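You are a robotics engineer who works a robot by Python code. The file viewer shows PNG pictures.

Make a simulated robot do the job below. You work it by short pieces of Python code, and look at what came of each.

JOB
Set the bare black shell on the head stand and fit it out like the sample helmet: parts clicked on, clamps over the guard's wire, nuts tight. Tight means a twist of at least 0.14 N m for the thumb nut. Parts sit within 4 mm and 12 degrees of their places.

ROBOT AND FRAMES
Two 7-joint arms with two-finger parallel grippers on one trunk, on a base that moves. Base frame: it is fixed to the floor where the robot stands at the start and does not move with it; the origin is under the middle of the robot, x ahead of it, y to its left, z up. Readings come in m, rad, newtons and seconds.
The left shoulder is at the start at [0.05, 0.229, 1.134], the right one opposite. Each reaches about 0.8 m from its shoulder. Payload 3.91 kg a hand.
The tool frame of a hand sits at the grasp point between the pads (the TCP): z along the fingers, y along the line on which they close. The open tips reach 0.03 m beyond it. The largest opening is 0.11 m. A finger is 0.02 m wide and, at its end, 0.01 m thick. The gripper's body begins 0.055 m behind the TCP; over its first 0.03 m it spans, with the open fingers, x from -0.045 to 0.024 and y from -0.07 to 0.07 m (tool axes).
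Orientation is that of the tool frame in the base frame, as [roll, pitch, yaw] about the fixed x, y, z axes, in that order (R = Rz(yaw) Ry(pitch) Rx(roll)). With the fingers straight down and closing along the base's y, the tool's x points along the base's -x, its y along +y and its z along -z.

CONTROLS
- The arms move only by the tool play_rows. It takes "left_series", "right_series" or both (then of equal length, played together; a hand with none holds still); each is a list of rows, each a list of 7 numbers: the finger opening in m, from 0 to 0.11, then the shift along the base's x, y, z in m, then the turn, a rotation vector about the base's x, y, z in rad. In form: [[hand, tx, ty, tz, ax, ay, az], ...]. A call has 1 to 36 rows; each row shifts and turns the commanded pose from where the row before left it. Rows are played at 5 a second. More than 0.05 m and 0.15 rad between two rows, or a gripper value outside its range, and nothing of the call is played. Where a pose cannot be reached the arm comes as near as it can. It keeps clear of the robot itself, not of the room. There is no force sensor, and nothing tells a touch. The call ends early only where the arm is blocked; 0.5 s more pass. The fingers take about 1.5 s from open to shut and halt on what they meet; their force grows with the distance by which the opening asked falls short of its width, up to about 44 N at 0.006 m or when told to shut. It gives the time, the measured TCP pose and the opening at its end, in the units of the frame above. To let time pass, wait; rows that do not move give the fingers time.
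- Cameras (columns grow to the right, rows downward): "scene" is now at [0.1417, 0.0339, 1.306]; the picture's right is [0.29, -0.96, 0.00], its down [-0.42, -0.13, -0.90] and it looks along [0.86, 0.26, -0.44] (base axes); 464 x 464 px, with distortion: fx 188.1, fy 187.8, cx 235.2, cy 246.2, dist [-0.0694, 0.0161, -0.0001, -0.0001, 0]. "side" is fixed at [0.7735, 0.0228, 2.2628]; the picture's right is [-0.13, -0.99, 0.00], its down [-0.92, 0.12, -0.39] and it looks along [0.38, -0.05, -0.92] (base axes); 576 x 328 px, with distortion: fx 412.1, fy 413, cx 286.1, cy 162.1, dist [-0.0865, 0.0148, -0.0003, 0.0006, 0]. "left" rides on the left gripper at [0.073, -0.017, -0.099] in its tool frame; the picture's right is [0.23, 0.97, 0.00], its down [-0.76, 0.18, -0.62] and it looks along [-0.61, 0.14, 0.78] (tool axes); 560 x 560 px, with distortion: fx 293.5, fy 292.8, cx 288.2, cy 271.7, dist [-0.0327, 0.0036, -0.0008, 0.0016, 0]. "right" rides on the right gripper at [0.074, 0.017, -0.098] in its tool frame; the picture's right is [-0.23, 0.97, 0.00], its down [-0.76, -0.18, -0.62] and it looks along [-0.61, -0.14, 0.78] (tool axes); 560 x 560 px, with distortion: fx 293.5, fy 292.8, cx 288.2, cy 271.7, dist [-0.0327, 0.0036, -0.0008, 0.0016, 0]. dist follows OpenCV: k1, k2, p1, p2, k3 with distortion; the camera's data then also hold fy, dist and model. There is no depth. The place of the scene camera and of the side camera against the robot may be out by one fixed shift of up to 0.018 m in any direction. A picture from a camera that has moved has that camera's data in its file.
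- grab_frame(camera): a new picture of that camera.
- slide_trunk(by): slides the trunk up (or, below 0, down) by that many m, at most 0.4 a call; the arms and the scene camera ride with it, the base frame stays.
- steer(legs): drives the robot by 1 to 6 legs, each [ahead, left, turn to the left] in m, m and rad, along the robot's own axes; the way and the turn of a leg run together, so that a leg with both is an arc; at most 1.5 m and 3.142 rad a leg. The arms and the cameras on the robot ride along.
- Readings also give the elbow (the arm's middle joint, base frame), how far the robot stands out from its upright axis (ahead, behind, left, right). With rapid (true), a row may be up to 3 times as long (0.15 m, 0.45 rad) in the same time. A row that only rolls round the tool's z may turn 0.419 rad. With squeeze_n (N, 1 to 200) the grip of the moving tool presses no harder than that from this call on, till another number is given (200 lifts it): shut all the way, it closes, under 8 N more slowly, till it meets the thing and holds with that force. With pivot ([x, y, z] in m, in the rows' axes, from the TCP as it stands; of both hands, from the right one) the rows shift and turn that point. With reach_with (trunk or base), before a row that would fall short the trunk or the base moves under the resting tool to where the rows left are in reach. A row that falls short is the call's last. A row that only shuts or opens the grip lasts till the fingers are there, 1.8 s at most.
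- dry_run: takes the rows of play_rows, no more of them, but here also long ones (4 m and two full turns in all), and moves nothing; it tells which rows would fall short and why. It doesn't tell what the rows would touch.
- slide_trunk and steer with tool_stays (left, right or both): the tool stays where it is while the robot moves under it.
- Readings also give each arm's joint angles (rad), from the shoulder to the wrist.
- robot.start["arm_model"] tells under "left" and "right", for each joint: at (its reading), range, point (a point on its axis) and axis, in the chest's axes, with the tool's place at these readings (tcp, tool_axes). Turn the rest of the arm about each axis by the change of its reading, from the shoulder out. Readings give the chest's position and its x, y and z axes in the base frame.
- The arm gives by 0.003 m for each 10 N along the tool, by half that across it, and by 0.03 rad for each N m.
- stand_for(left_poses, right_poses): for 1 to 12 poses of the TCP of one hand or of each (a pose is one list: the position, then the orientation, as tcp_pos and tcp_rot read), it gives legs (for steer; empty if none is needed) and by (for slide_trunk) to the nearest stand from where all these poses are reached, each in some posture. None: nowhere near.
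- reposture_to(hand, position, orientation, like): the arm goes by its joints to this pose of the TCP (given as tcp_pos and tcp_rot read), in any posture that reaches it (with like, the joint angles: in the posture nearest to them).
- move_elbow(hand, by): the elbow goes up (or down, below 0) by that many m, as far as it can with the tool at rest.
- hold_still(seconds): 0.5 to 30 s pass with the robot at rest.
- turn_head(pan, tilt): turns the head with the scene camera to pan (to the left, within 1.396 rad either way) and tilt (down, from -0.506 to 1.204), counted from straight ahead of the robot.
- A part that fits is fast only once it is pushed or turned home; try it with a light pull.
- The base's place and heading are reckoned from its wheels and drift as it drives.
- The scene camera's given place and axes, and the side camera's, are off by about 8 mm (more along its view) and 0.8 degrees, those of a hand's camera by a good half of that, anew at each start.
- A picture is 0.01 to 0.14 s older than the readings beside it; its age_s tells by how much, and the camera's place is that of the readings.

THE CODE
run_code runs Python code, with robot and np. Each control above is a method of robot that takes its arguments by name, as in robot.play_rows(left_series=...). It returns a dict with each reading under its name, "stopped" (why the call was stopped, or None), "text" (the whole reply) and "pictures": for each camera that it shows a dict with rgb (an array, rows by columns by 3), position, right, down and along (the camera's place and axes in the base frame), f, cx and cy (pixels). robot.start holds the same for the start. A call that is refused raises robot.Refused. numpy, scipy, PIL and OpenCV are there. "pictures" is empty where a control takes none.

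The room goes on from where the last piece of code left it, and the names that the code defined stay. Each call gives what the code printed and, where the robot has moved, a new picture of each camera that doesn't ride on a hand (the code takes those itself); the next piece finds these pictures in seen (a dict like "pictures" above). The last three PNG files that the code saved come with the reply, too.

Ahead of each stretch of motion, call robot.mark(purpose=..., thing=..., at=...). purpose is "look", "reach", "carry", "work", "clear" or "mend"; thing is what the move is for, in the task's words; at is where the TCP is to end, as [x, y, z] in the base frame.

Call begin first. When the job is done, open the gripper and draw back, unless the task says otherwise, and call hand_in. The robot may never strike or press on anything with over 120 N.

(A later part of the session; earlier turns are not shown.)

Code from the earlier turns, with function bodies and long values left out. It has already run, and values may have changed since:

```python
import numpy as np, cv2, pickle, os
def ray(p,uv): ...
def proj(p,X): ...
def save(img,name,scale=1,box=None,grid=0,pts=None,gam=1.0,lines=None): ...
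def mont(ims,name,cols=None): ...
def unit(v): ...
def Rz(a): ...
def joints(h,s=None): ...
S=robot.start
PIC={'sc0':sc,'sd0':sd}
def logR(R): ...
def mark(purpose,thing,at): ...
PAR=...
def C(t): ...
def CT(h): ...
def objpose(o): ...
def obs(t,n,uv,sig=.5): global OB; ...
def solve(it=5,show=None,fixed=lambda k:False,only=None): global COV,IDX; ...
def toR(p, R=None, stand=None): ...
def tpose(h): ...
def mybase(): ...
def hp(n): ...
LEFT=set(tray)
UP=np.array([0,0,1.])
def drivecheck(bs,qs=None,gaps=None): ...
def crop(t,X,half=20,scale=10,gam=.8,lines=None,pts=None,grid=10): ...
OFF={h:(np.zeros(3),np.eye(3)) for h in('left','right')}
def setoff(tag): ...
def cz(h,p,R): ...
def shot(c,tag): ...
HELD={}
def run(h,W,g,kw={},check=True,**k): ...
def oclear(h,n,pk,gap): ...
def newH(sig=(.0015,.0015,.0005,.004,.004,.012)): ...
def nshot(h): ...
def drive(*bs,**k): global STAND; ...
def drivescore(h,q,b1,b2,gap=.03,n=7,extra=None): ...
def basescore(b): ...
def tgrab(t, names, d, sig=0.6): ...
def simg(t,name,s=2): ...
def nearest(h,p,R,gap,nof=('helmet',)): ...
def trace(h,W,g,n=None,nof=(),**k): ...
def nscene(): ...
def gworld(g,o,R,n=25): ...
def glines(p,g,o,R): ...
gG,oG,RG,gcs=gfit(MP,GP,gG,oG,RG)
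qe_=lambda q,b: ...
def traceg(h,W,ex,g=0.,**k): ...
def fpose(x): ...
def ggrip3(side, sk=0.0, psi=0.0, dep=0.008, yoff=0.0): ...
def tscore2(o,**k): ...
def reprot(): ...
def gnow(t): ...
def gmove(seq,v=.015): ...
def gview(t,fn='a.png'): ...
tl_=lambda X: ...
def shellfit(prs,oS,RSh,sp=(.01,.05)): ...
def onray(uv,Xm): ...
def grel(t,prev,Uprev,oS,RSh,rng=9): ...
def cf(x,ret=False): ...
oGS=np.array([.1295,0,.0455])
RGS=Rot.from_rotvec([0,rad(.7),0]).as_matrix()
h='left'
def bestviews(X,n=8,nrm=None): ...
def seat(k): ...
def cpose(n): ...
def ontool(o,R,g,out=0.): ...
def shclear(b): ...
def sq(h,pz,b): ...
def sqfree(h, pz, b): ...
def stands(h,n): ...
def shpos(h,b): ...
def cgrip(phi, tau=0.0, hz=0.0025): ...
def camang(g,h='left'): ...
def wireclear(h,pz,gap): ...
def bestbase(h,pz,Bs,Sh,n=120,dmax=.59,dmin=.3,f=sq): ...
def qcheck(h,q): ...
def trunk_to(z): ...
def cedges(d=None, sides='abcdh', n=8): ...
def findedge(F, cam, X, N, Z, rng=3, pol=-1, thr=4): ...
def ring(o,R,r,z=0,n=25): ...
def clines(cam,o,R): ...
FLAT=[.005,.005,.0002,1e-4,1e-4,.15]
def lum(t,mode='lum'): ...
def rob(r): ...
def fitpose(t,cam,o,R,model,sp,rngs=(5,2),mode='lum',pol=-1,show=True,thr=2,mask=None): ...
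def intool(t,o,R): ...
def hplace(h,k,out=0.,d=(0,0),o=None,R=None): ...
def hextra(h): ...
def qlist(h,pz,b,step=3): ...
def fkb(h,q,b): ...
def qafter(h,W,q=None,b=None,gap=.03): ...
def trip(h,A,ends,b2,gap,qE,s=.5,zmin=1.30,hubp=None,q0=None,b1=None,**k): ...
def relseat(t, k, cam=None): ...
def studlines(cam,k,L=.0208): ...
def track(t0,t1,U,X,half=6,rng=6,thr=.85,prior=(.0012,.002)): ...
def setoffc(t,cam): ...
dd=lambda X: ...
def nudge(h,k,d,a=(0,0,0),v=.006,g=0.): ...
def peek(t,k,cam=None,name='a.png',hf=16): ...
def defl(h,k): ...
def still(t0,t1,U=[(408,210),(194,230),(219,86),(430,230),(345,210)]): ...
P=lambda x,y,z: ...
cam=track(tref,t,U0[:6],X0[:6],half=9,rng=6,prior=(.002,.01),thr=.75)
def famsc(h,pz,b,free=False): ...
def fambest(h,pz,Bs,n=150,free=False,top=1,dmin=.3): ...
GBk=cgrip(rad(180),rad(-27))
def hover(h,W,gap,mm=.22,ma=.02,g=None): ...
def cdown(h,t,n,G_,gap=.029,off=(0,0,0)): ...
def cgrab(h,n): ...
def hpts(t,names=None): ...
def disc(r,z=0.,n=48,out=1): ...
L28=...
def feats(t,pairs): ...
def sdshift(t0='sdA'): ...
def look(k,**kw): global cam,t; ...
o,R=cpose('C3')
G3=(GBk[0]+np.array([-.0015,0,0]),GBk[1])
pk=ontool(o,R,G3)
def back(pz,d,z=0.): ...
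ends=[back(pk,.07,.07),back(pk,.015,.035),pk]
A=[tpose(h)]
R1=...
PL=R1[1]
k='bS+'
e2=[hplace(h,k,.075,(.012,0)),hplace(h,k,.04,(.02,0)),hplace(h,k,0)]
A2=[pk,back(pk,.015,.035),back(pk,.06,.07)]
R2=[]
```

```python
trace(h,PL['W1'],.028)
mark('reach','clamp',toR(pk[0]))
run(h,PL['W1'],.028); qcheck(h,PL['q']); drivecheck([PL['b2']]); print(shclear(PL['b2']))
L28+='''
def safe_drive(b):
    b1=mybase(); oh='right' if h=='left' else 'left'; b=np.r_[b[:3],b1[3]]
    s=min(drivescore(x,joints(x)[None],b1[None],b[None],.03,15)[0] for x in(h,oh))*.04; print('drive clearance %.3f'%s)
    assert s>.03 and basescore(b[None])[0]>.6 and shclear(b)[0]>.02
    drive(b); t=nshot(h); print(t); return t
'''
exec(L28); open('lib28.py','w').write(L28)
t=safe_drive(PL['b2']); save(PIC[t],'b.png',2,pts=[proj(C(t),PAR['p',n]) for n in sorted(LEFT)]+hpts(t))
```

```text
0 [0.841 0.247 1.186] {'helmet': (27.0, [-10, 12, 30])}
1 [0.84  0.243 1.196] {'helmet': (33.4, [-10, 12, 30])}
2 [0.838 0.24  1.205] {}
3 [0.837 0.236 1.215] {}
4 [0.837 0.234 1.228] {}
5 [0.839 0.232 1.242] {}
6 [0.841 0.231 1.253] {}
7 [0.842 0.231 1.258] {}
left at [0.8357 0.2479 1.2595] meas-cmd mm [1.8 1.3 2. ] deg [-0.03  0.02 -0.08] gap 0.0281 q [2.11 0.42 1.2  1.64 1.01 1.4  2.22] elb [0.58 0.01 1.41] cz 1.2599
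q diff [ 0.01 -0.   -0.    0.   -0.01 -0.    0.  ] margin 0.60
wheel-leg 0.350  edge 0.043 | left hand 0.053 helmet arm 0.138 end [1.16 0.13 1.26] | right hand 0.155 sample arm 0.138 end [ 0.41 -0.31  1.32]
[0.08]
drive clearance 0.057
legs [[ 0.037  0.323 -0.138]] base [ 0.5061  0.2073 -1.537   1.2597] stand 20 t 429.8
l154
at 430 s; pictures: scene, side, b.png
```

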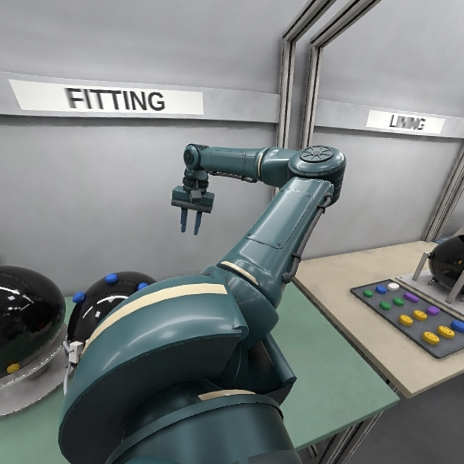

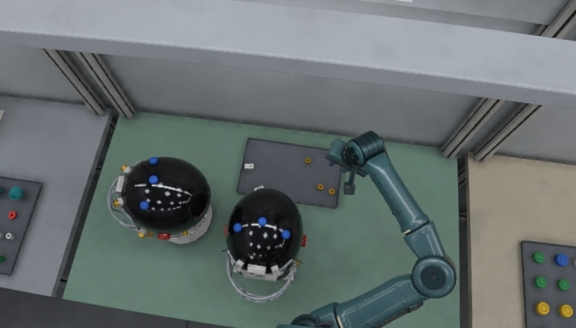

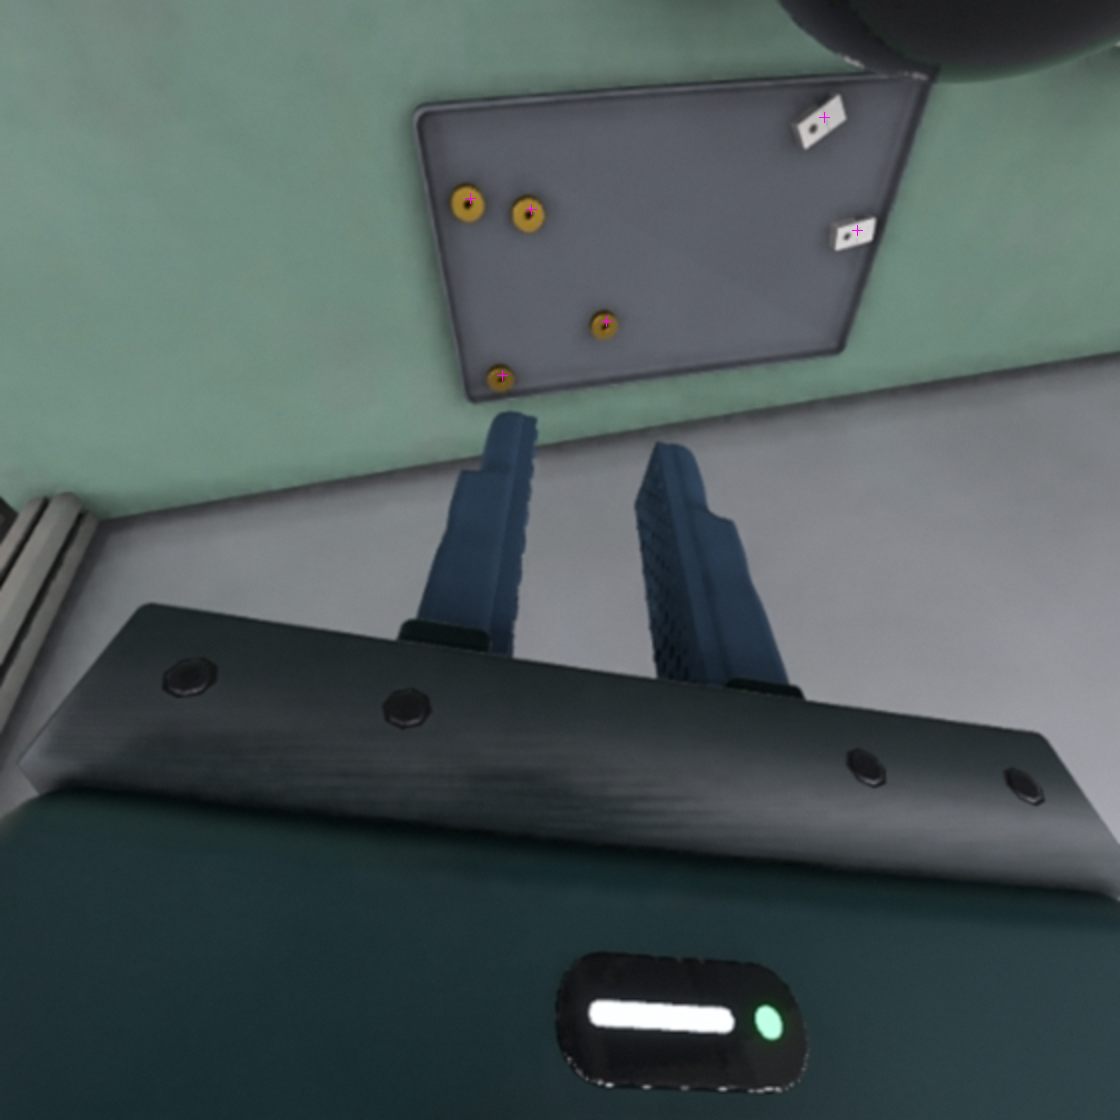

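```python
tgrab(t,sorted(LEFT),np.array([-1.5,2]))
t=hover(h,[tpose(h),PL['W2'][1],back(pk,.07,.07),back(pk,.008,.026)],.026); simg(t,'a.png')
```

```text
C1 [-1.4  1.8] C3 [-1.6  2.2] N1 [-1.5  1.4] N2 [-1.7  1.4] N3 [-1.8  2.1] N4 [-1.7  2.2] l154 6 rms 0.21 worst C3 [-0.3 -0. ] | nuis [-0.  -0.2  0.2] [ 0.01 -0.02 -0.02]
base [ 0.5041  0.2096 -1.5362  1.2597] sd [1.7 3.  3.6]
1 m 0.63 arm 0.138 self 6.27 err 1.5 [2.15 0.81 1.39 1.48 0.88 1.26 1.77] {}
2 m 0.76 arm 0.101 self 8.00 err 1.5 [2.09 1.19 1.55 1.12 0.69 1.22 1.59] {}
3 m 0.70 arm 0.054 self 9.03 err 1.5 [2.02 1.35 1.86 1.08 0.51 0.99 1.72] {'helmet': (32.3, [24, -61, -55])}
left at [1.1961 0.375  0.9519] meas-cmd mm [ 1.  -2.2  0. ] deg [-0.18  0.04  0.12] gap 0.0261 q [2.   1.36 1.88 1.06 0.52 1.   1.72] elb [1.04 0.15 1.27] cz 1.2602
q diff [-0.02  0.01  0.02 -0.02  0.01  0.01  0.  ] margin 0.68
l155
at 433 s; pictures: scene, side, a.png
```

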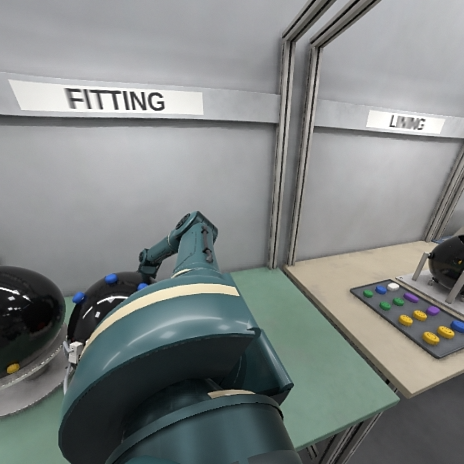

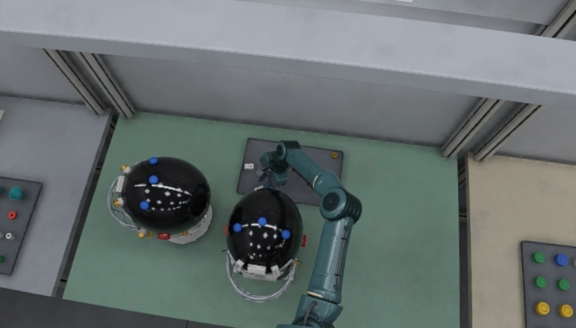

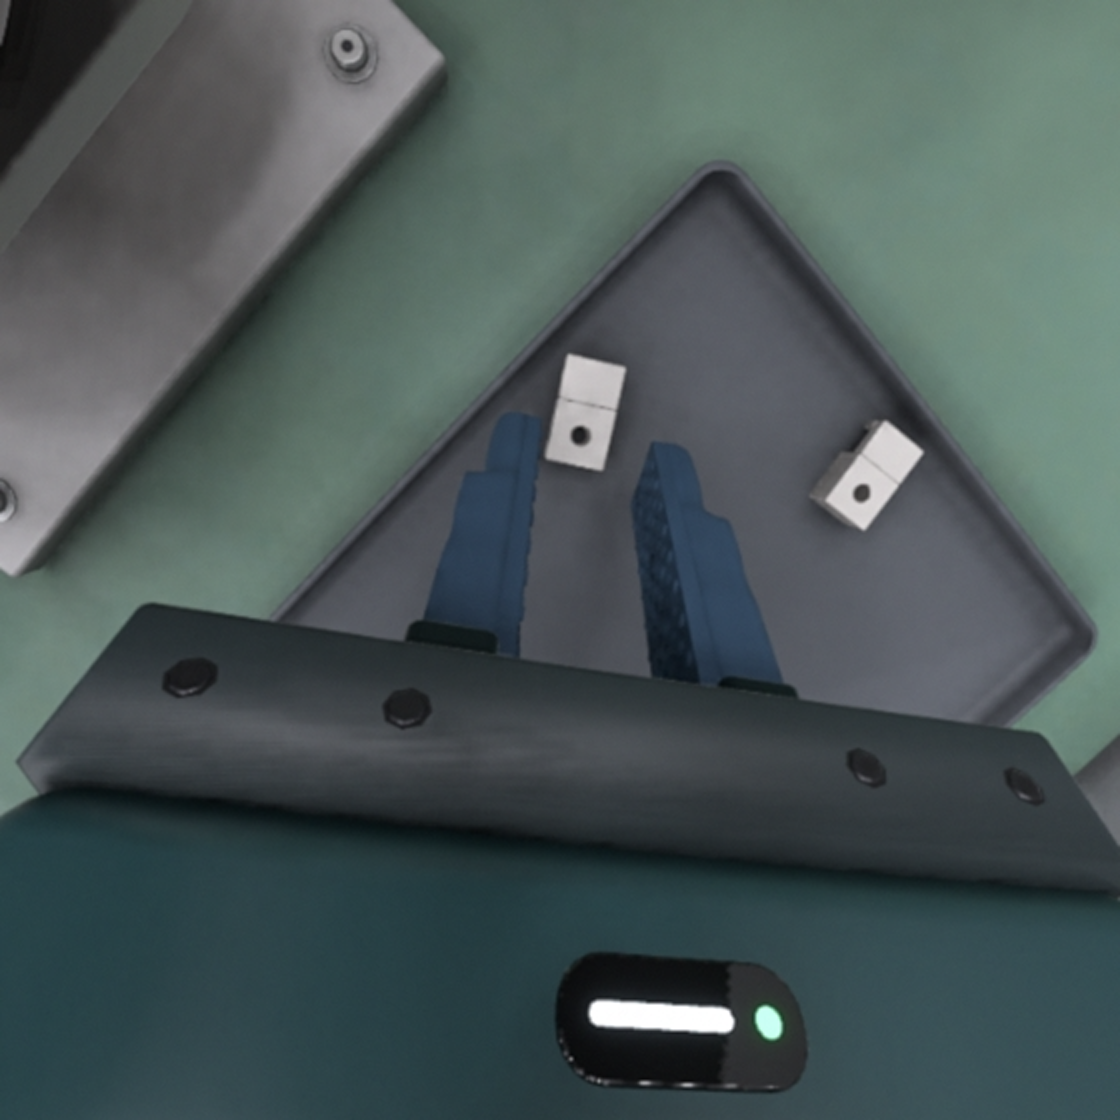

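```python
tgrab(t,['C3','C1'],np.zeros(2))
o,R,U=fitpose(t,C(t),*cpose('C3'),cedges(sides='abcd'),FLAT); pk=ontool(o-R[:,1]*.001,R,G3); L=clines(C(t),o,R); g=.0125
for s in(1,-1): L.append(proj(C(t),pk[0]+np.array([[-.01,g*s,.03],[.01,g*s,.03],[.01,(g+.0105)*s,.03],[-.01,(g+.0105)*s,.03],[-.01,g*s,.03]])@pk[1].T))
mont([crop(t,o,60,7,.7,lines=L,grid=0)],'a.png')
```

```text
C3 [-0.5 -2.9] C1 [ 0.6 -1.9] l155 2 rms 0.26 worst C3 [0.2 0.2] | nuis [0.  0.3 0.4] [-0.02 -0.01 -0.01]
base [ 0.5051  0.2089 -1.5362  1.2602] sd [1.1 2.6 3.3]
l155 n 48/48 res 0.10 d mm [-0.31  0.43 -0.12] deg [-0.   0.  -0.9] sd [0.04 0.04 0.17 0.01 0.01 0.18]
at 433 s; pictures: a.png
```

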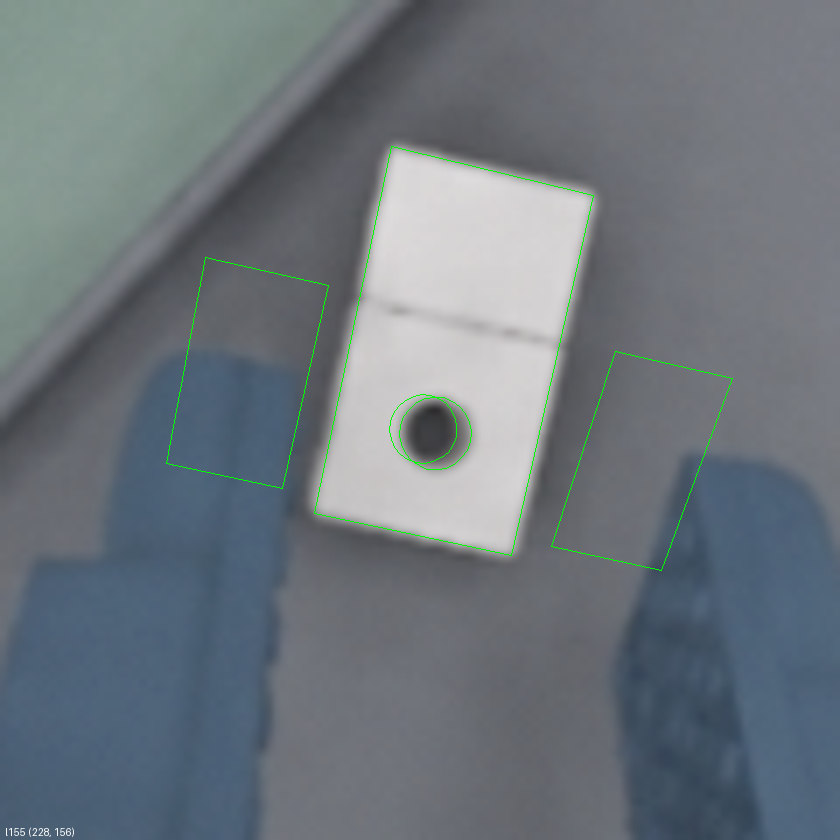

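```python
t=cdown(h,t,'C3',G3,gap=.026,off=(0,-.0005,0))
e=HELD[h][0]+G3[1].T@G3[0]
if np.abs(e).max()<.0028: t=cgrab(h,'C3')
```

```text
l155 n 48/48 res 0.10 d mm [-0.31  0.43 -0.12] deg [-0.   0.  -0.9] sd [0.04 0.04 0.17 0.01 0.01 0.18]
offset cmd-true mm [-1.   2.1  0.2] deg [ 0.18 -0.01 -0.18]
left at [1.1926 0.382  0.9176] meas-cmd mm [ 1.2 -0.7 -1.3] deg [0.06 0.25 0.05] gap 0.0261 q [1.98 1.43 2.01 1.02 0.38 0.93 1.79] elb [1.04 0.17 1.26] cz 1.2602
l156 n 48/48 res 0.11 d mm [ 0.36 -1.44 -1.12] deg [ 0.  -0.   0.1] sd [0.03 0.05 0.24 0.01 0.01 0.15]
clamp in tool [-6.7  0.6 35.2] want [-4.2 -0.  35.8]
gap 0.0172
l157 n 41/48 res 0.14 d mm [0.02 0.33 0.3 ] deg [0.1 0.  0.2] sd [0.06 0.08 0.24 0.28 0.28 0.16]
[-6.52 -0.33 34.9 ] [[ 0.888 -0.002  0.459]
 [-0.003 -1.     0.002]
 [ 0.459 -0.003 -0.888]]
at 435 s; pictures: scene, side, a.png
```

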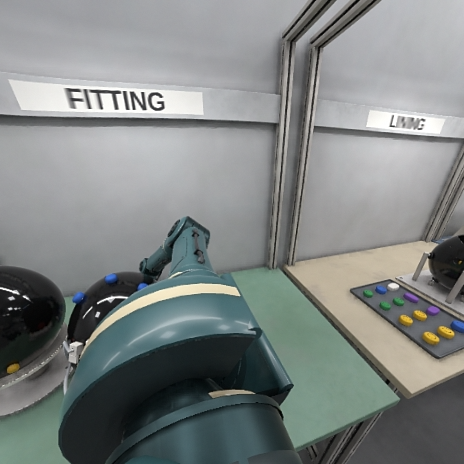

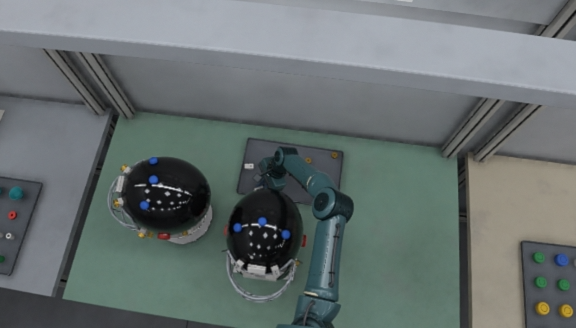

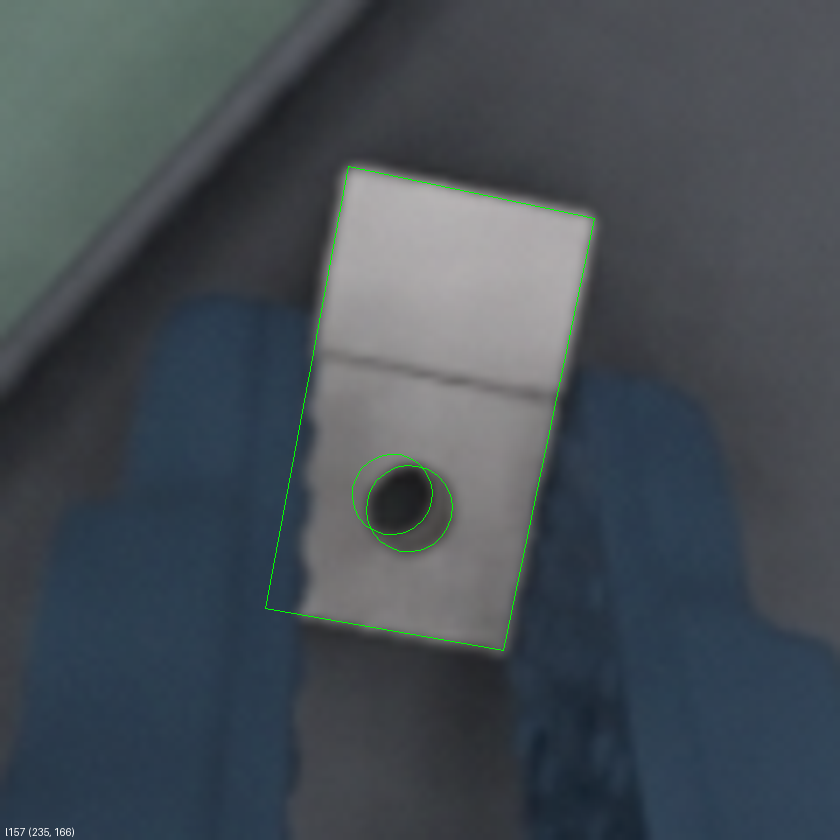

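```python
OFF[h]=(np.zeros(3),np.eye(3)); k='bS+'
print('wire',wireclear(h,hplace(h,k,0),.0175),wireclear(h,hplace(h,k,0),.023),nearest(h,*hplace(h,k,0),.023))
for d in[(.024,.004),(.024,.006),(-.03,0),(.026,.005)]:
    pz=hplace(h,k,.04,d); print(d,proj(CT(h),pz[1].T@(hp(k)-pz[0])).round(),proj(CT(h),pz[1].T@(hp('bSt+')-pz[0])).round(),wireclear(h,pz,.018))
ends=[hplace(h,k,.078,(.016,.005)),hplace(h,k,.04,(.026,.005)),hplace(h,k,0)]; a0=tpose(h); A=[a0,back(a0,.012,.03),back(a0,.06,.07)]
R2=[]
for sd,(b2,qE,s) in enumerate([((.34,-.12,-1.5,mybase()[3]),[1.93,1.3,2.0,1.5,1.84,-.94,1.28],.3),((.34,-.1,-1.5,mybase()[3]),[1.93,1.2,2.0,1.6,1.9,-.94,1.28],.5)]):
    R2.append(trip(h,A,ends,b2,.018,qE,s,hubp=(1.17,.22,1.17),extra=hextra(h),it=45,seed=sd,tmax=30,fing=.5,arm=1.3,m=1.5,wd=.15))
```

```text
wire 0.004967539058049855 0.004924858635348339 {}
(0.024, 0.004) [283. 267.] [286. 273.] 0.03248126900954035
(0.024, 0.006) [286. 267.] [289. 273.] 0.03231820627863256
(-0.03, 0) [293. 185.] [297. 182.] 0.05477660000728692
(0.026, 0.005) [284. 270.] [287. 276.] 0.03184947607209286
cem 45 its best 0.843
m 2.44 arm 1.90 self 7.08 body 1.65 fing 1.94 err 1.49 el 2.06 rows 7 q [2.02 0.63 1.49 1.78 0.92 0.81 1.6 ]
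m 1.50 arm 4.27 self 7.12 body 4.78 fing 1.16 err 1.25 el 3.71 rows 12 q [ 2.24  1.3   1.96  1.73  1.81 -1.07  1.42]
[1. 1. 1. 1. 1.] b2 [ 0.376 -0.06  -1.536  1.26 ] drive 0.30 hub [1.178 0.266 1.139] -> [ 1.049 -0.004  1.139]
cem 45 its best 0.848
m 2.87 arm 1.90 self 7.85 body 1.65 fing 2.58 err 1.50 el 2.06 rows 7 q [2.   0.83 1.33 1.52 0.89 0.95 1.57]
m 1.50 arm 4.27 self 7.74 body 4.72 fing 0.51 err 1.29 el 3.57 rows 12 q [ 2.24  1.29  1.96  1.76  1.81 -1.08  1.44]
[1. 1. 1. 1. 1.] b2 [ 0.381 -0.053 -1.539  1.26 ] drive 0.29 hub [1.221 0.323 1.18 ] -> [1.097 0.058 1.18 ]
at 435 s; pictures: none, as the robot has not moved
```

```python
ends=[hplace(h,k,.085,(-.065,0)),hplace(h,k,.043,(-.042,0)),hplace(h,k,.03,(-.01,0)),hplace(h,k,0)]
PL=trip(h,A,ends,(.36,-.08,-1.53,mybase()[3]),.018,[2.2,1.3,2.0,1.7,1.84,-1.0,1.4],.3,hubp=(1.18,.27,1.15),extra=hextra(h),it=45,seed=0,tmax=30,fing=.5,arm=1.3,m=1.5,wd=.15)
trace(h,PL['W1'],.018,nof=('table',)); assert PL['s']>.95
mark('carry','clamp',toR(ends[-1][0]))
run(h,PL['W1'],0.); qcheck(h,PL['q']); print('gap',S[h+'_finger_gap']); drivecheck([PL['b2']])
t=safe_drive(PL['b2']); ts=nscene(); save(PIC[t],'a.png',2,pts=hpts(t)+[proj(C(t),PAR['p',n]) for n in sorted(LEFT)])
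```

```text
cem 45 its best 0.836
m 2.31 arm 1.90 self 7.04 body 1.52 fing 2.15 err 1.49 el 2.06 rows 7 q [2.12 0.64 1.54 1.82 1.01 0.57 1.41]
m 1.45 arm 4.46 self 7.07 body 4.02 fing 0.60 err 1.33 el 3.97 rows 13 q [ 2.27  1.29  1.94  1.9   1.77 -1.06  1.58]
[1.   0.97 1.   1.   1.  ] b2 [ 0.423 -0.036 -1.58   1.26 ] drive 0.27 hub [1.2   0.268 1.126] -> [ 1.12  -0.007  1.126]
0 [1.199 0.365 0.941] {'helmet': (33.8, [81, -17, -108])}
1 [1.204 0.358 0.982] {'helmet': (29.8, [24, -61, -55])}
2 [1.208 0.347 1.022] {'helmet': (30.2, [24, -61, -55])}
3 [1.206 0.323 1.055] {'helmet': (31.7, [24, -61, -55])}
4 [1.198 0.296 1.074] {'helmet': (33.1, [24, -61, -55])}
5 [1.194 0.278 1.092] {'helmet': (36.8, [24, -61, -55])}
6 [1.196 0.27  1.109] {}
7 [1.199 0.269 1.121] {}
8 [1.2   0.268 1.126] {}
left at [1.1924 0.2841 1.1268] meas-cmd mm [-0.8  1.1  0.4] deg [-0.01  0.31  0.3 ] gap 0.0172 q [2.13 0.64 1.54 1.82 0.99 0.56 1.43] elb [ 0.94 -0.01  1.39] cz 1.2616
q diff [ 0.01  0.01  0.   -0.   -0.03 -0.01  0.02] margin 0.70
gap 0.0172
wheel-leg 0.220  edge 0.037 | left hand 0.045 helmet arm 0.109 end [ 1.12 -0.01  1.13] | right hand 0.155 sample arm 0.138 end [ 0.31 -0.54  1.32]
drive clearance 0.046
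legs [[ 0.244 -0.085 -0.042]] base [ 0.4215 -0.0429 -1.5806  1.2614] stand 21 t 439.8
l158
at 440 s; pictures: scene, side, a.png
```

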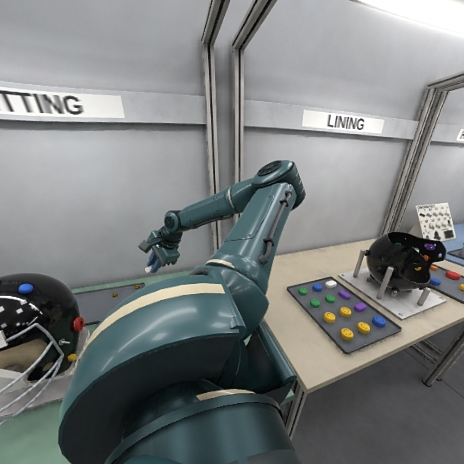

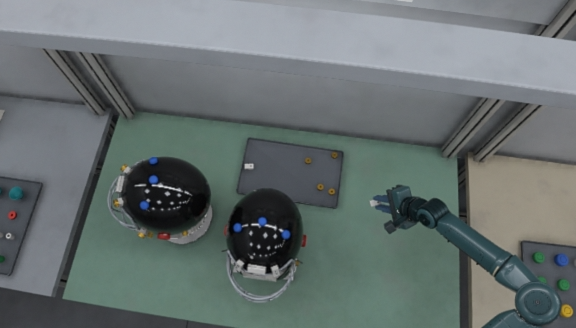

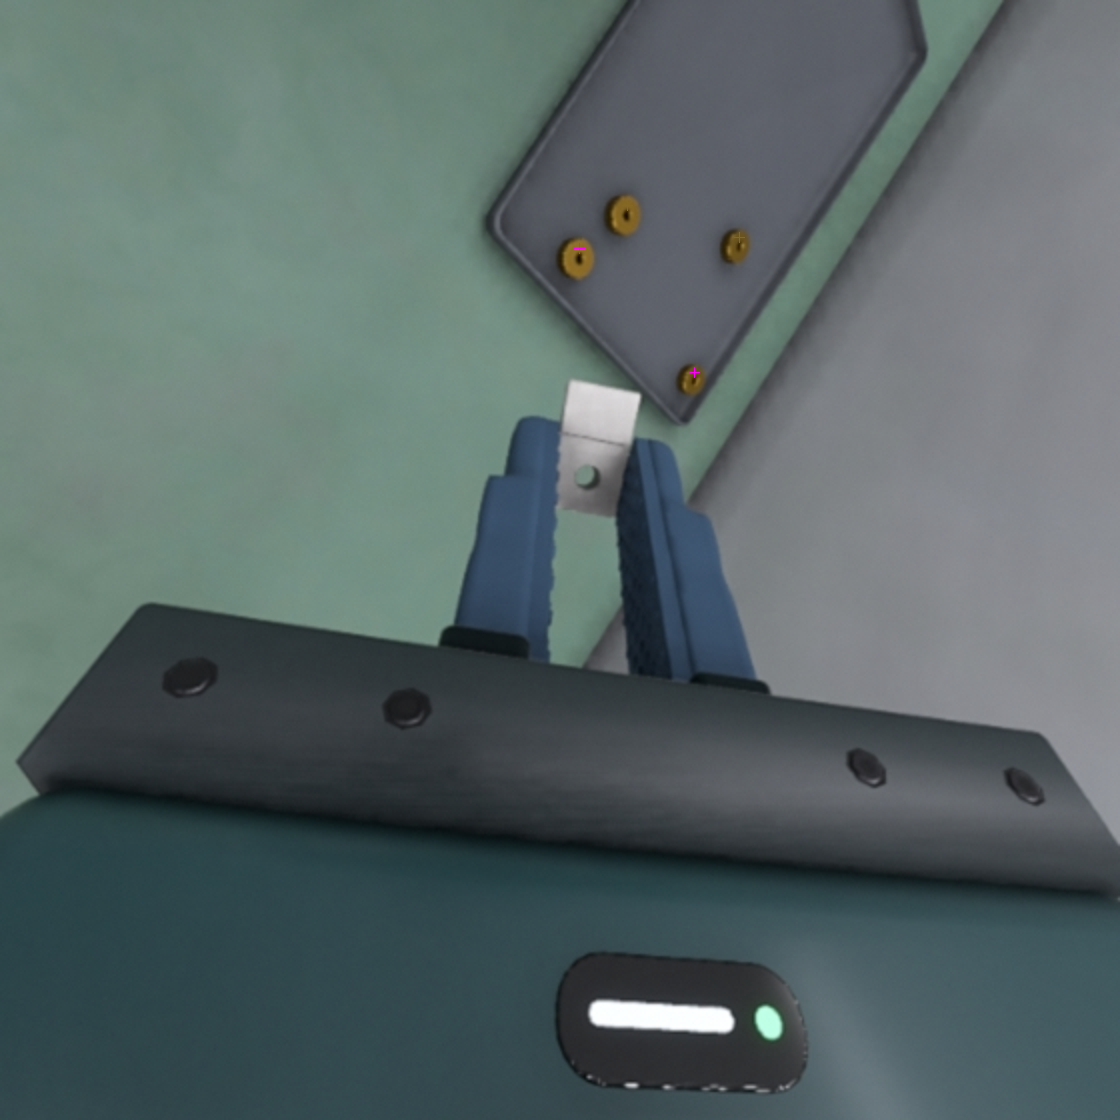

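```python
tgrab(t,['N1','N2','N3','N4'],np.array([-1.3,4.5]))
t=hover(h,[tpose(h),PL['W2'][1],ends[0],ends[1]],.018,g=0.,mm=.2); save(PIC[t],'a.png',2,pts=hpts(t))
mont([crop(t,proj(C(t),hp(k))+[0,15],45,10,.8,lines=clines(CT(h),*HELD[h]),pts=hpts(t))],'b.png')
```

```text
N1 [-2.   3.6] N2 [-2.2  4.1] N3 [-2.2  4.8] N4 [-2.   4.6] l158 4 rms 0.14 worst N2 [0.1 0. ] | nuis [ 0.1  0.  -0.1] [-0.    0.02  0.01]
base [ 0.421  -0.0393 -1.5779  1.2614] sd [1.7 4.7 5.4]
1 m 0.45 arm 0.138 self 7.09 err 1.4 [ 2.43  0.93  1.79  2.06  1.1  -0.69  1.72] {}
2 m 0.40 arm 0.111 self 8.21 err 1.5 [ 2.28  1.17  2.17  1.83  1.94 -1.31  1.46] {}
3 m 0.45 arm 0.112 self 8.94 err 1.5 [ 2.25  1.21  2.07  1.85  1.88 -1.18  1.48] {}
left at [0.9486 0.1464 1.0404] meas-cmd mm [-2.1  0.9  2.5] deg [-0.24  0.02  0.16] gap 0.0172 q [ 2.2   1.2   2.11  1.85  1.91 -1.16  1.48] elb [ 0.94 -0.16  1.31] cz 1.2645
q diff [-0.05 -0.01  0.04  0.01  0.02  0.02 -0.  ] margin 0.45
l159
at 443 s; pictures: scene, side, a.png, b.png
```

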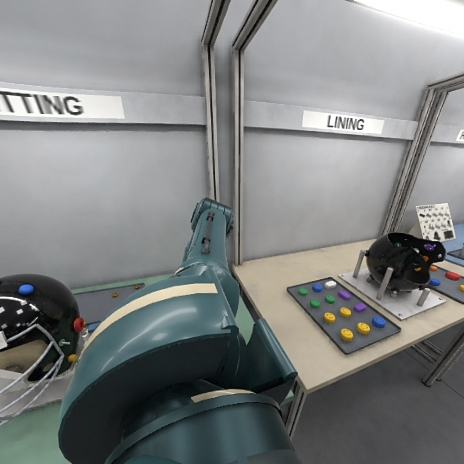

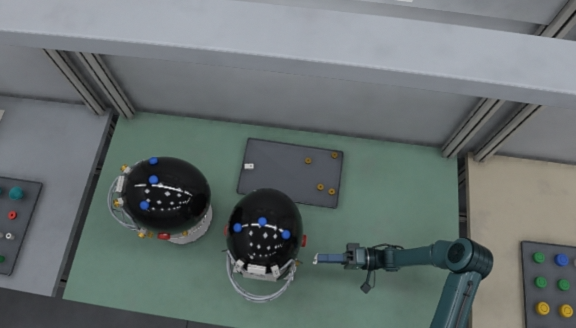

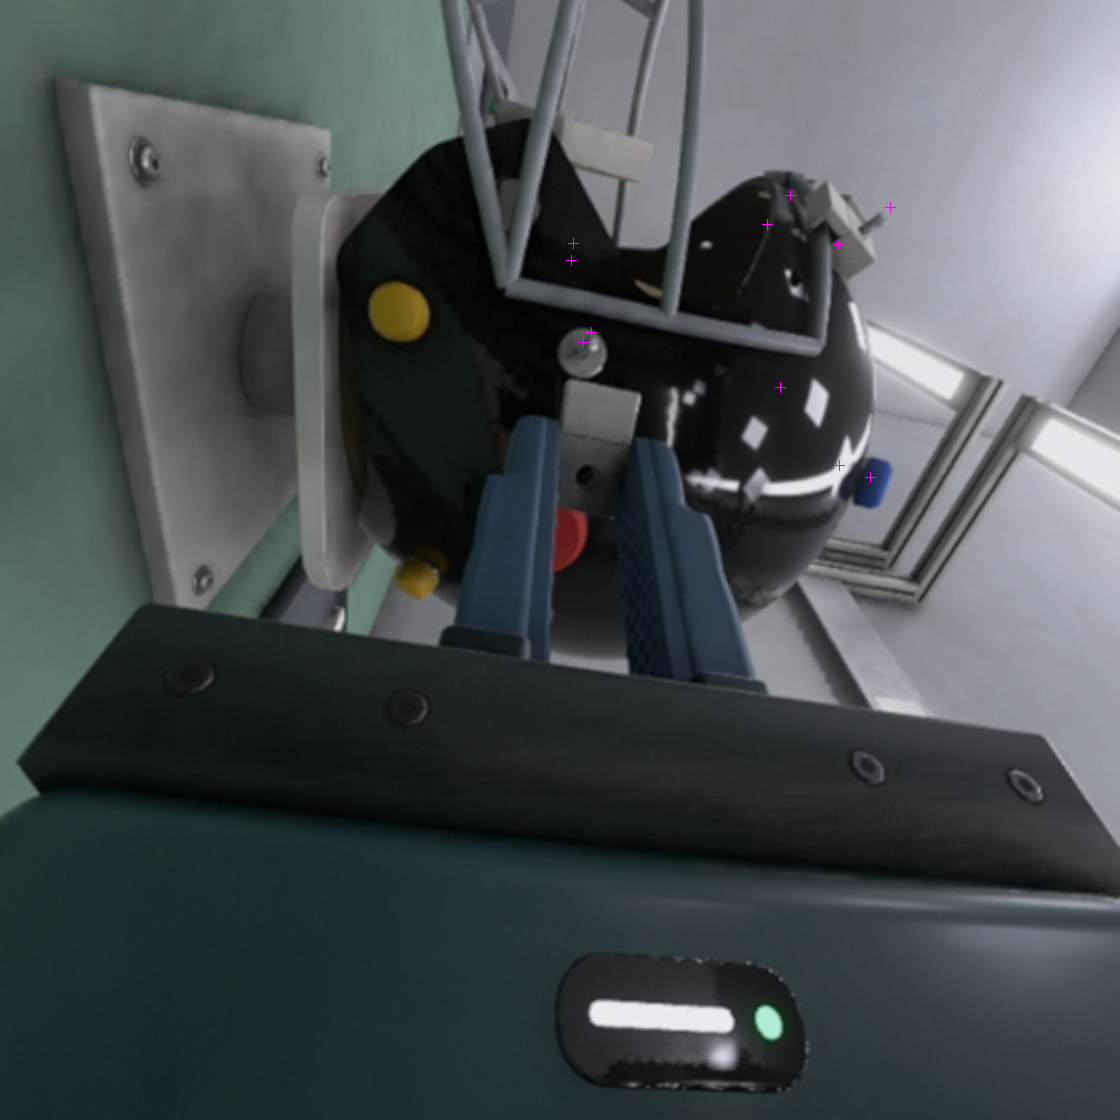

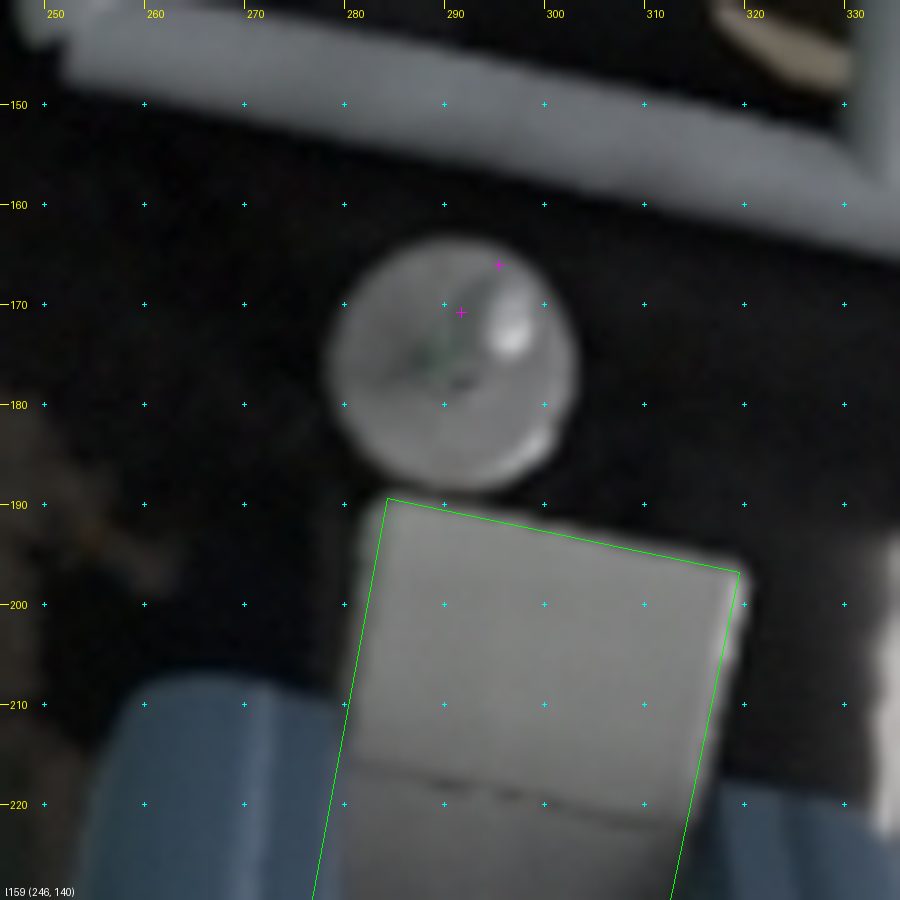

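```python
L28+='''
def washer(t,k,uv,mask=None):
    o,R=seat(k); c=C(t); o=ray(c,np.array(uv,float))[0]+unit(ray(c,np.array(uv,float))[1])*np.linalg.norm(o-c['position'])
    o_,R_,U=fitpose(t,c,o,R,disc(.0078),[.002,.002,1e-5,1e-4,1e-4,1e-4],rngs=(2.5,1.5),mask=mask,thr=1); u=proj(c,o_); obs(t,'H:'+k,u,.2); print('washer',u.round(2))
'''
exec(L28); open('lib28.py','w').write(L28)
newH(); washer(t,k,(290.7,175.9)); obs(t,'H:bSt+',(294.4,171.5),.7)
mont([crop(t,np.array(u,float),20,10,.7,pts=hpts(t)) for u in[(436,112),(200,156),(209,289),(436,241)]],'a.png')
```

```text
l159 n 48/48 res 0.27 d mm [-0.24 -0.21 -0.  ] deg [0. 0. 0.] sd [0.05 0.04 0.01 0.01 0.01 0.01]
washer [290.94 176.33]
at 443 s; pictures: a.png
```

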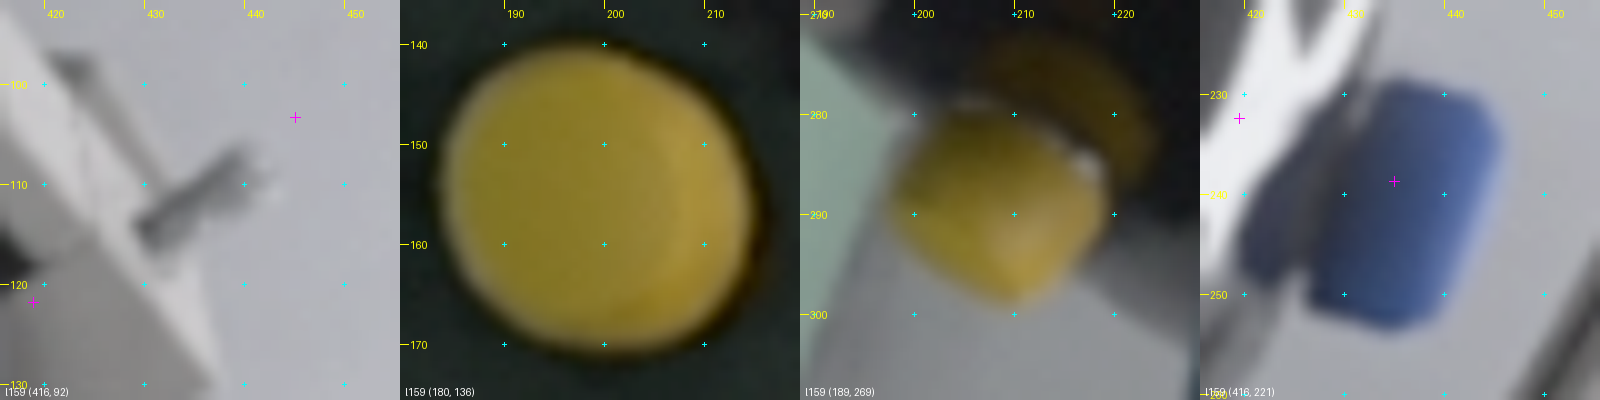

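```python
obs(t,'H:bTt+',(441.3,108.3),.5)
solve(4,show=('l158',t)); tH,RH=objpose('H'); Gw=gworld(gG,tH+RH@oGS,RH@RGS); print(tH,np.degrees(logR(RH@Rz(np.pi))).round(2),mybase()); relseat(t,k)
save(PIC[t],'a.png',3,box=(160,60,470,310),lines=glines(C(t),gG,tH+RH@oGS,RH@RGS)+studlines(C(t),k),pts=hpts(t,['snFt+','snBt+','vSt+','bTt+']),gam=.7)
```

```text
l158 4 rms 0.19 worst N2 [0.1 0.2] | nuis [0.5 0.2 0. ] [-0.04  0.05  0.05]
l159 3 rms 0.35 worst H:bSt+ [0.1 0.5] | nuis [-0.1 -0.4 -0.3] [ 0.03 -0.    0.04]
[0.9956 0.327  1.0748] [-0.07  0.03  0.45] [ 0.4199 -0.043  -1.5747  1.2645]
l159 part in seat mm [-36.2   -1.89  45.9 ] deg [ 0.2 -0.2 -0.2]
at 443 s; pictures: a.png
```

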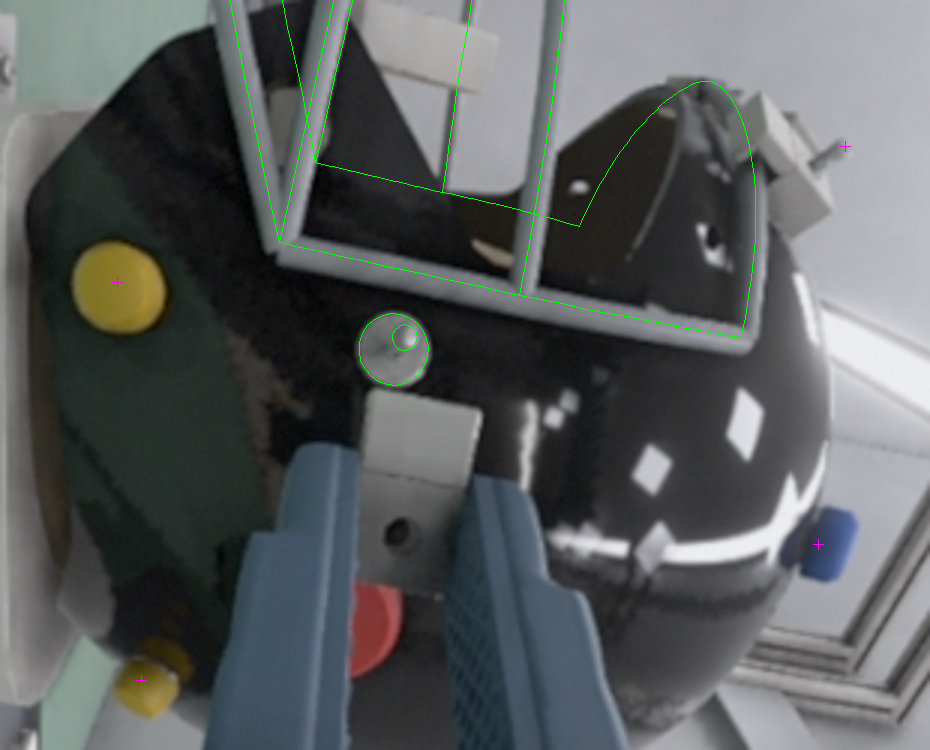

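```python
tref=t; U0,X0=feats(t,[((254,144),Gw['side+'][-1]),((334,158),Gw['w1+'][0] if np.linalg.norm(Gw['w1+'][0]-hp(k))<.06 else Gw['w1+'][-1]),((409,174),Gw['side+'][0]),((199,156),hp('snFt+')),((438,110),hp('bTt+')),((436,241),hp('vSt+')),((209,289),hp('snBt+'))])
print(np.round([np.linalg.norm(x-C(t)['position']) for x in X0],3))
setoff(t); shot('side','sdA')
run(h,[tpose(h),cz(h,*hplace(h,k,.034,(-.005,0))),cz(h,*hplace(h,k,.025))],0.,v=.014,blend=.004)
d=look(k); save(PIC[t],'b.png',2)
```

```text
[0.202 0.207 0.235 0.206 0.273 0.299 0.263]
offset cmd-true mm [ 3.1 -0.8 -2.3] deg [ 0.2  -0.08 -0.16]
left at [0.9239 0.1806 1.0368] meas-cmd mm [-0.4  2.4  0.7] deg [ 0.05 -0.14 -0.  ] gap 0.0172 q [ 2.15  1.26  2.09  1.91  1.82 -1.08  1.59] elb [ 0.94 -0.15  1.3 ] cz 1.2645
l160 part in seat mm [-1.32  1.88 22.06] deg [-0.3  0.2  0.1]
[-1.9  0.2] 0.99 [-0.8  0.4] 0.94 [0.7 5. ] 0.25 [-4.1 -0.9] 0.97 [-1.6  0.1] 0.96 [ 0.1 -0. ] 1.00 [5. 5.] -0.43 
cam corr [0.6 1.2 0.5] [ 0.19 -0.02  0.16] res 0.6
l160 part in seat mm [-1.08  0.92 20.76] deg [-0.5 -0.   0.1]
at 445 s; pictures: scene, side, a.png, b.png
```

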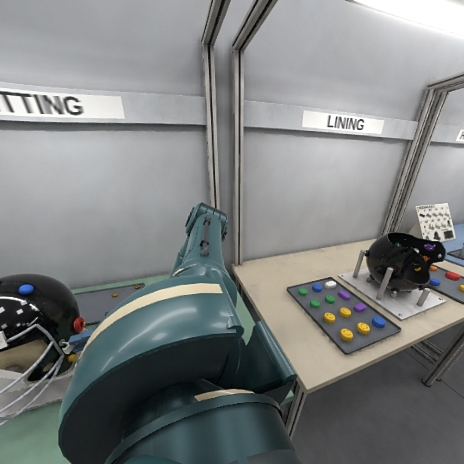

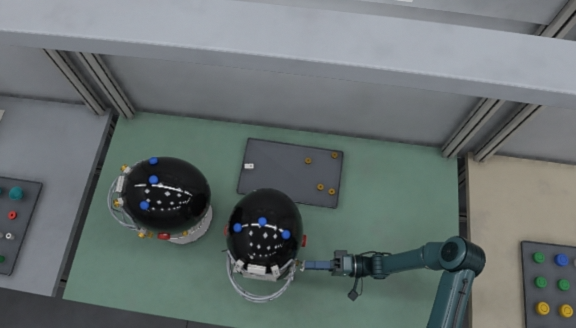

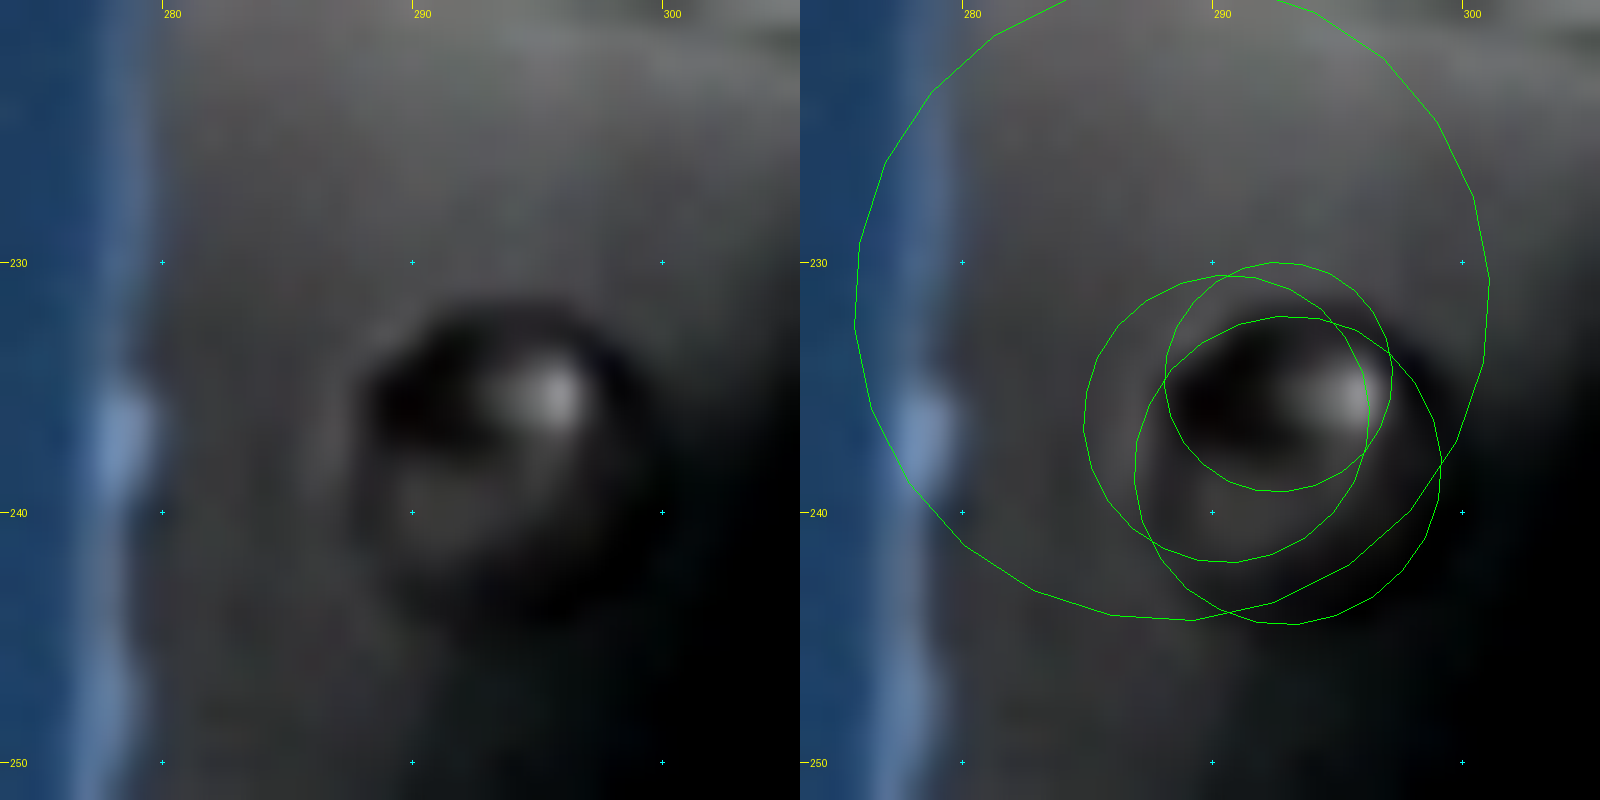

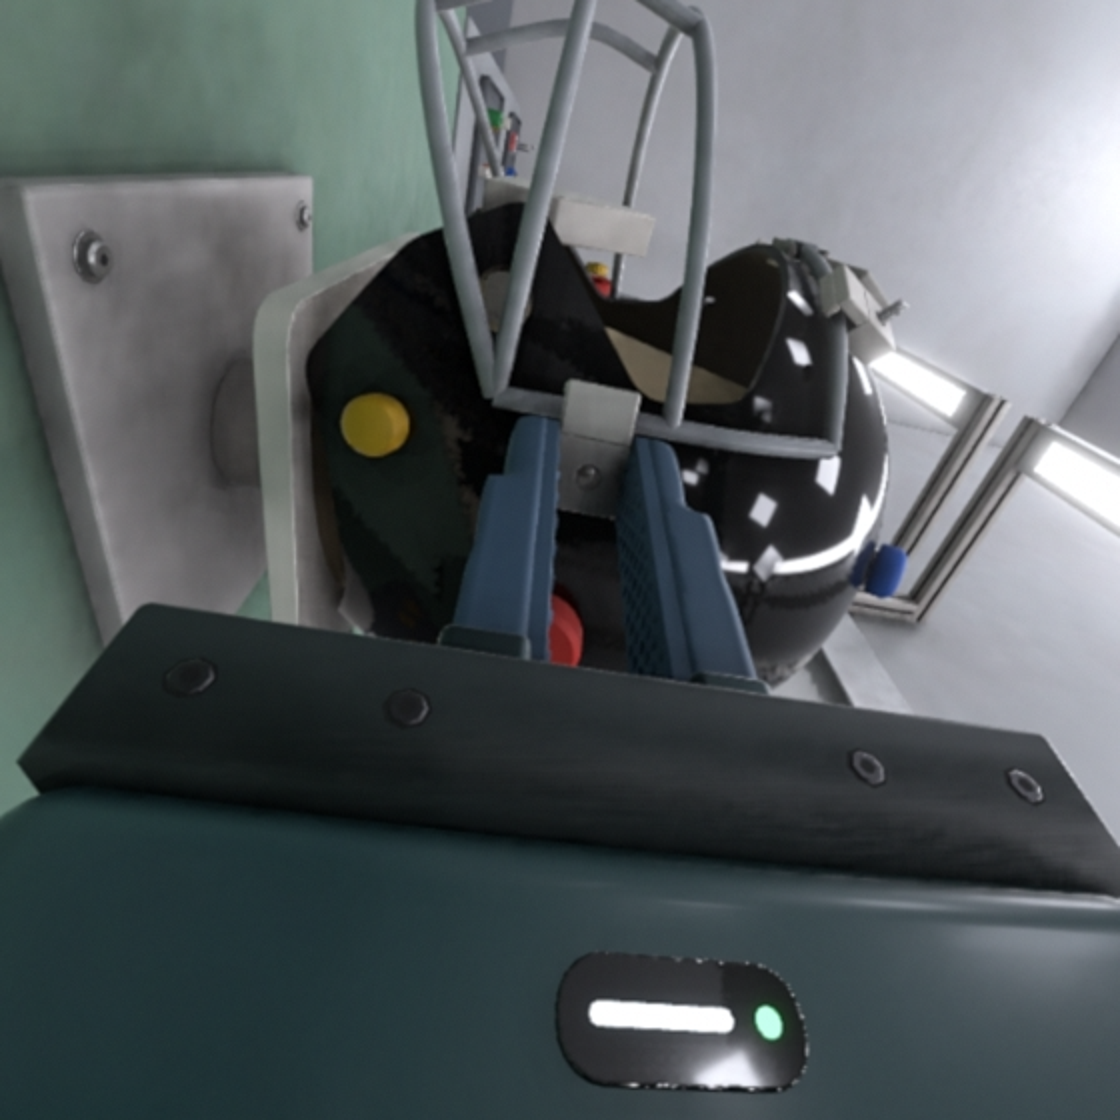

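```python
mark('work','clamp',toR(hplace(h,k,0)[0]))
o,G=seat(k); p0=tpose(h); sdshift()
tref=t; C0=cam
def rebase(t,cam,pairs):
    U=[u for u,X in pairs]; return U,[ray(cam,np.array(u,float))[0]+unit(ray(cam,np.array(u,float))[1])*np.linalg.norm(X-cam['position']) for u,X in pairs]
U0,X0=rebase(t,cam,[((248,199),X0[0]),((337,211),X0[1]),((416,224),X0[2]),((188,212),X0[3]),((448,153),X0[4]),((443,285),X0[5])])
run(h,[p0,P(1.,-.9,0),P(1.,-.9,-1),P(1.,-.9,-7)],0.,v=.002,blend=.0003)
d=look(k); sdshift()
```

```text
shell in side view mm [[0.0, -0.0], [-0.1, -0.0], [0.0, -0.0]]
left at [0.9255 0.1873 1.0373] meas-cmd mm [-0.5  2.3  0.3] deg [-0.13 -0.04  0.11] gap 0.0172 q [ 2.15  1.26  2.07  1.9   1.82 -1.06  1.58] elb [ 0.94 -0.15  1.3 ] cz 1.2644
l161 part in seat mm [-1.33  0.71 15.39] deg [-0.2  0.   0.1]
[-1.5  1.7] 0.99 [-0.8  1.7] 0.99 [-1.2  1.5] 0.98 [-2.8  1. ] 0.95 [-0.9  1.2] 0.99 [-0.8  1.4] 1.00 
cam corr [-0.3  1.4  0.2] [ 0.15 -0.12  0.06] res 0.23
l161 part in seat mm [-0.35 -0.04 14.23] deg [-0.4 -0.   0.2]
shell in side view mm [[-0.0, 0.1], [-0.0, -0.1], [0.0, 0.0]]
at 446 s; pictures: scene, side, a.png
```

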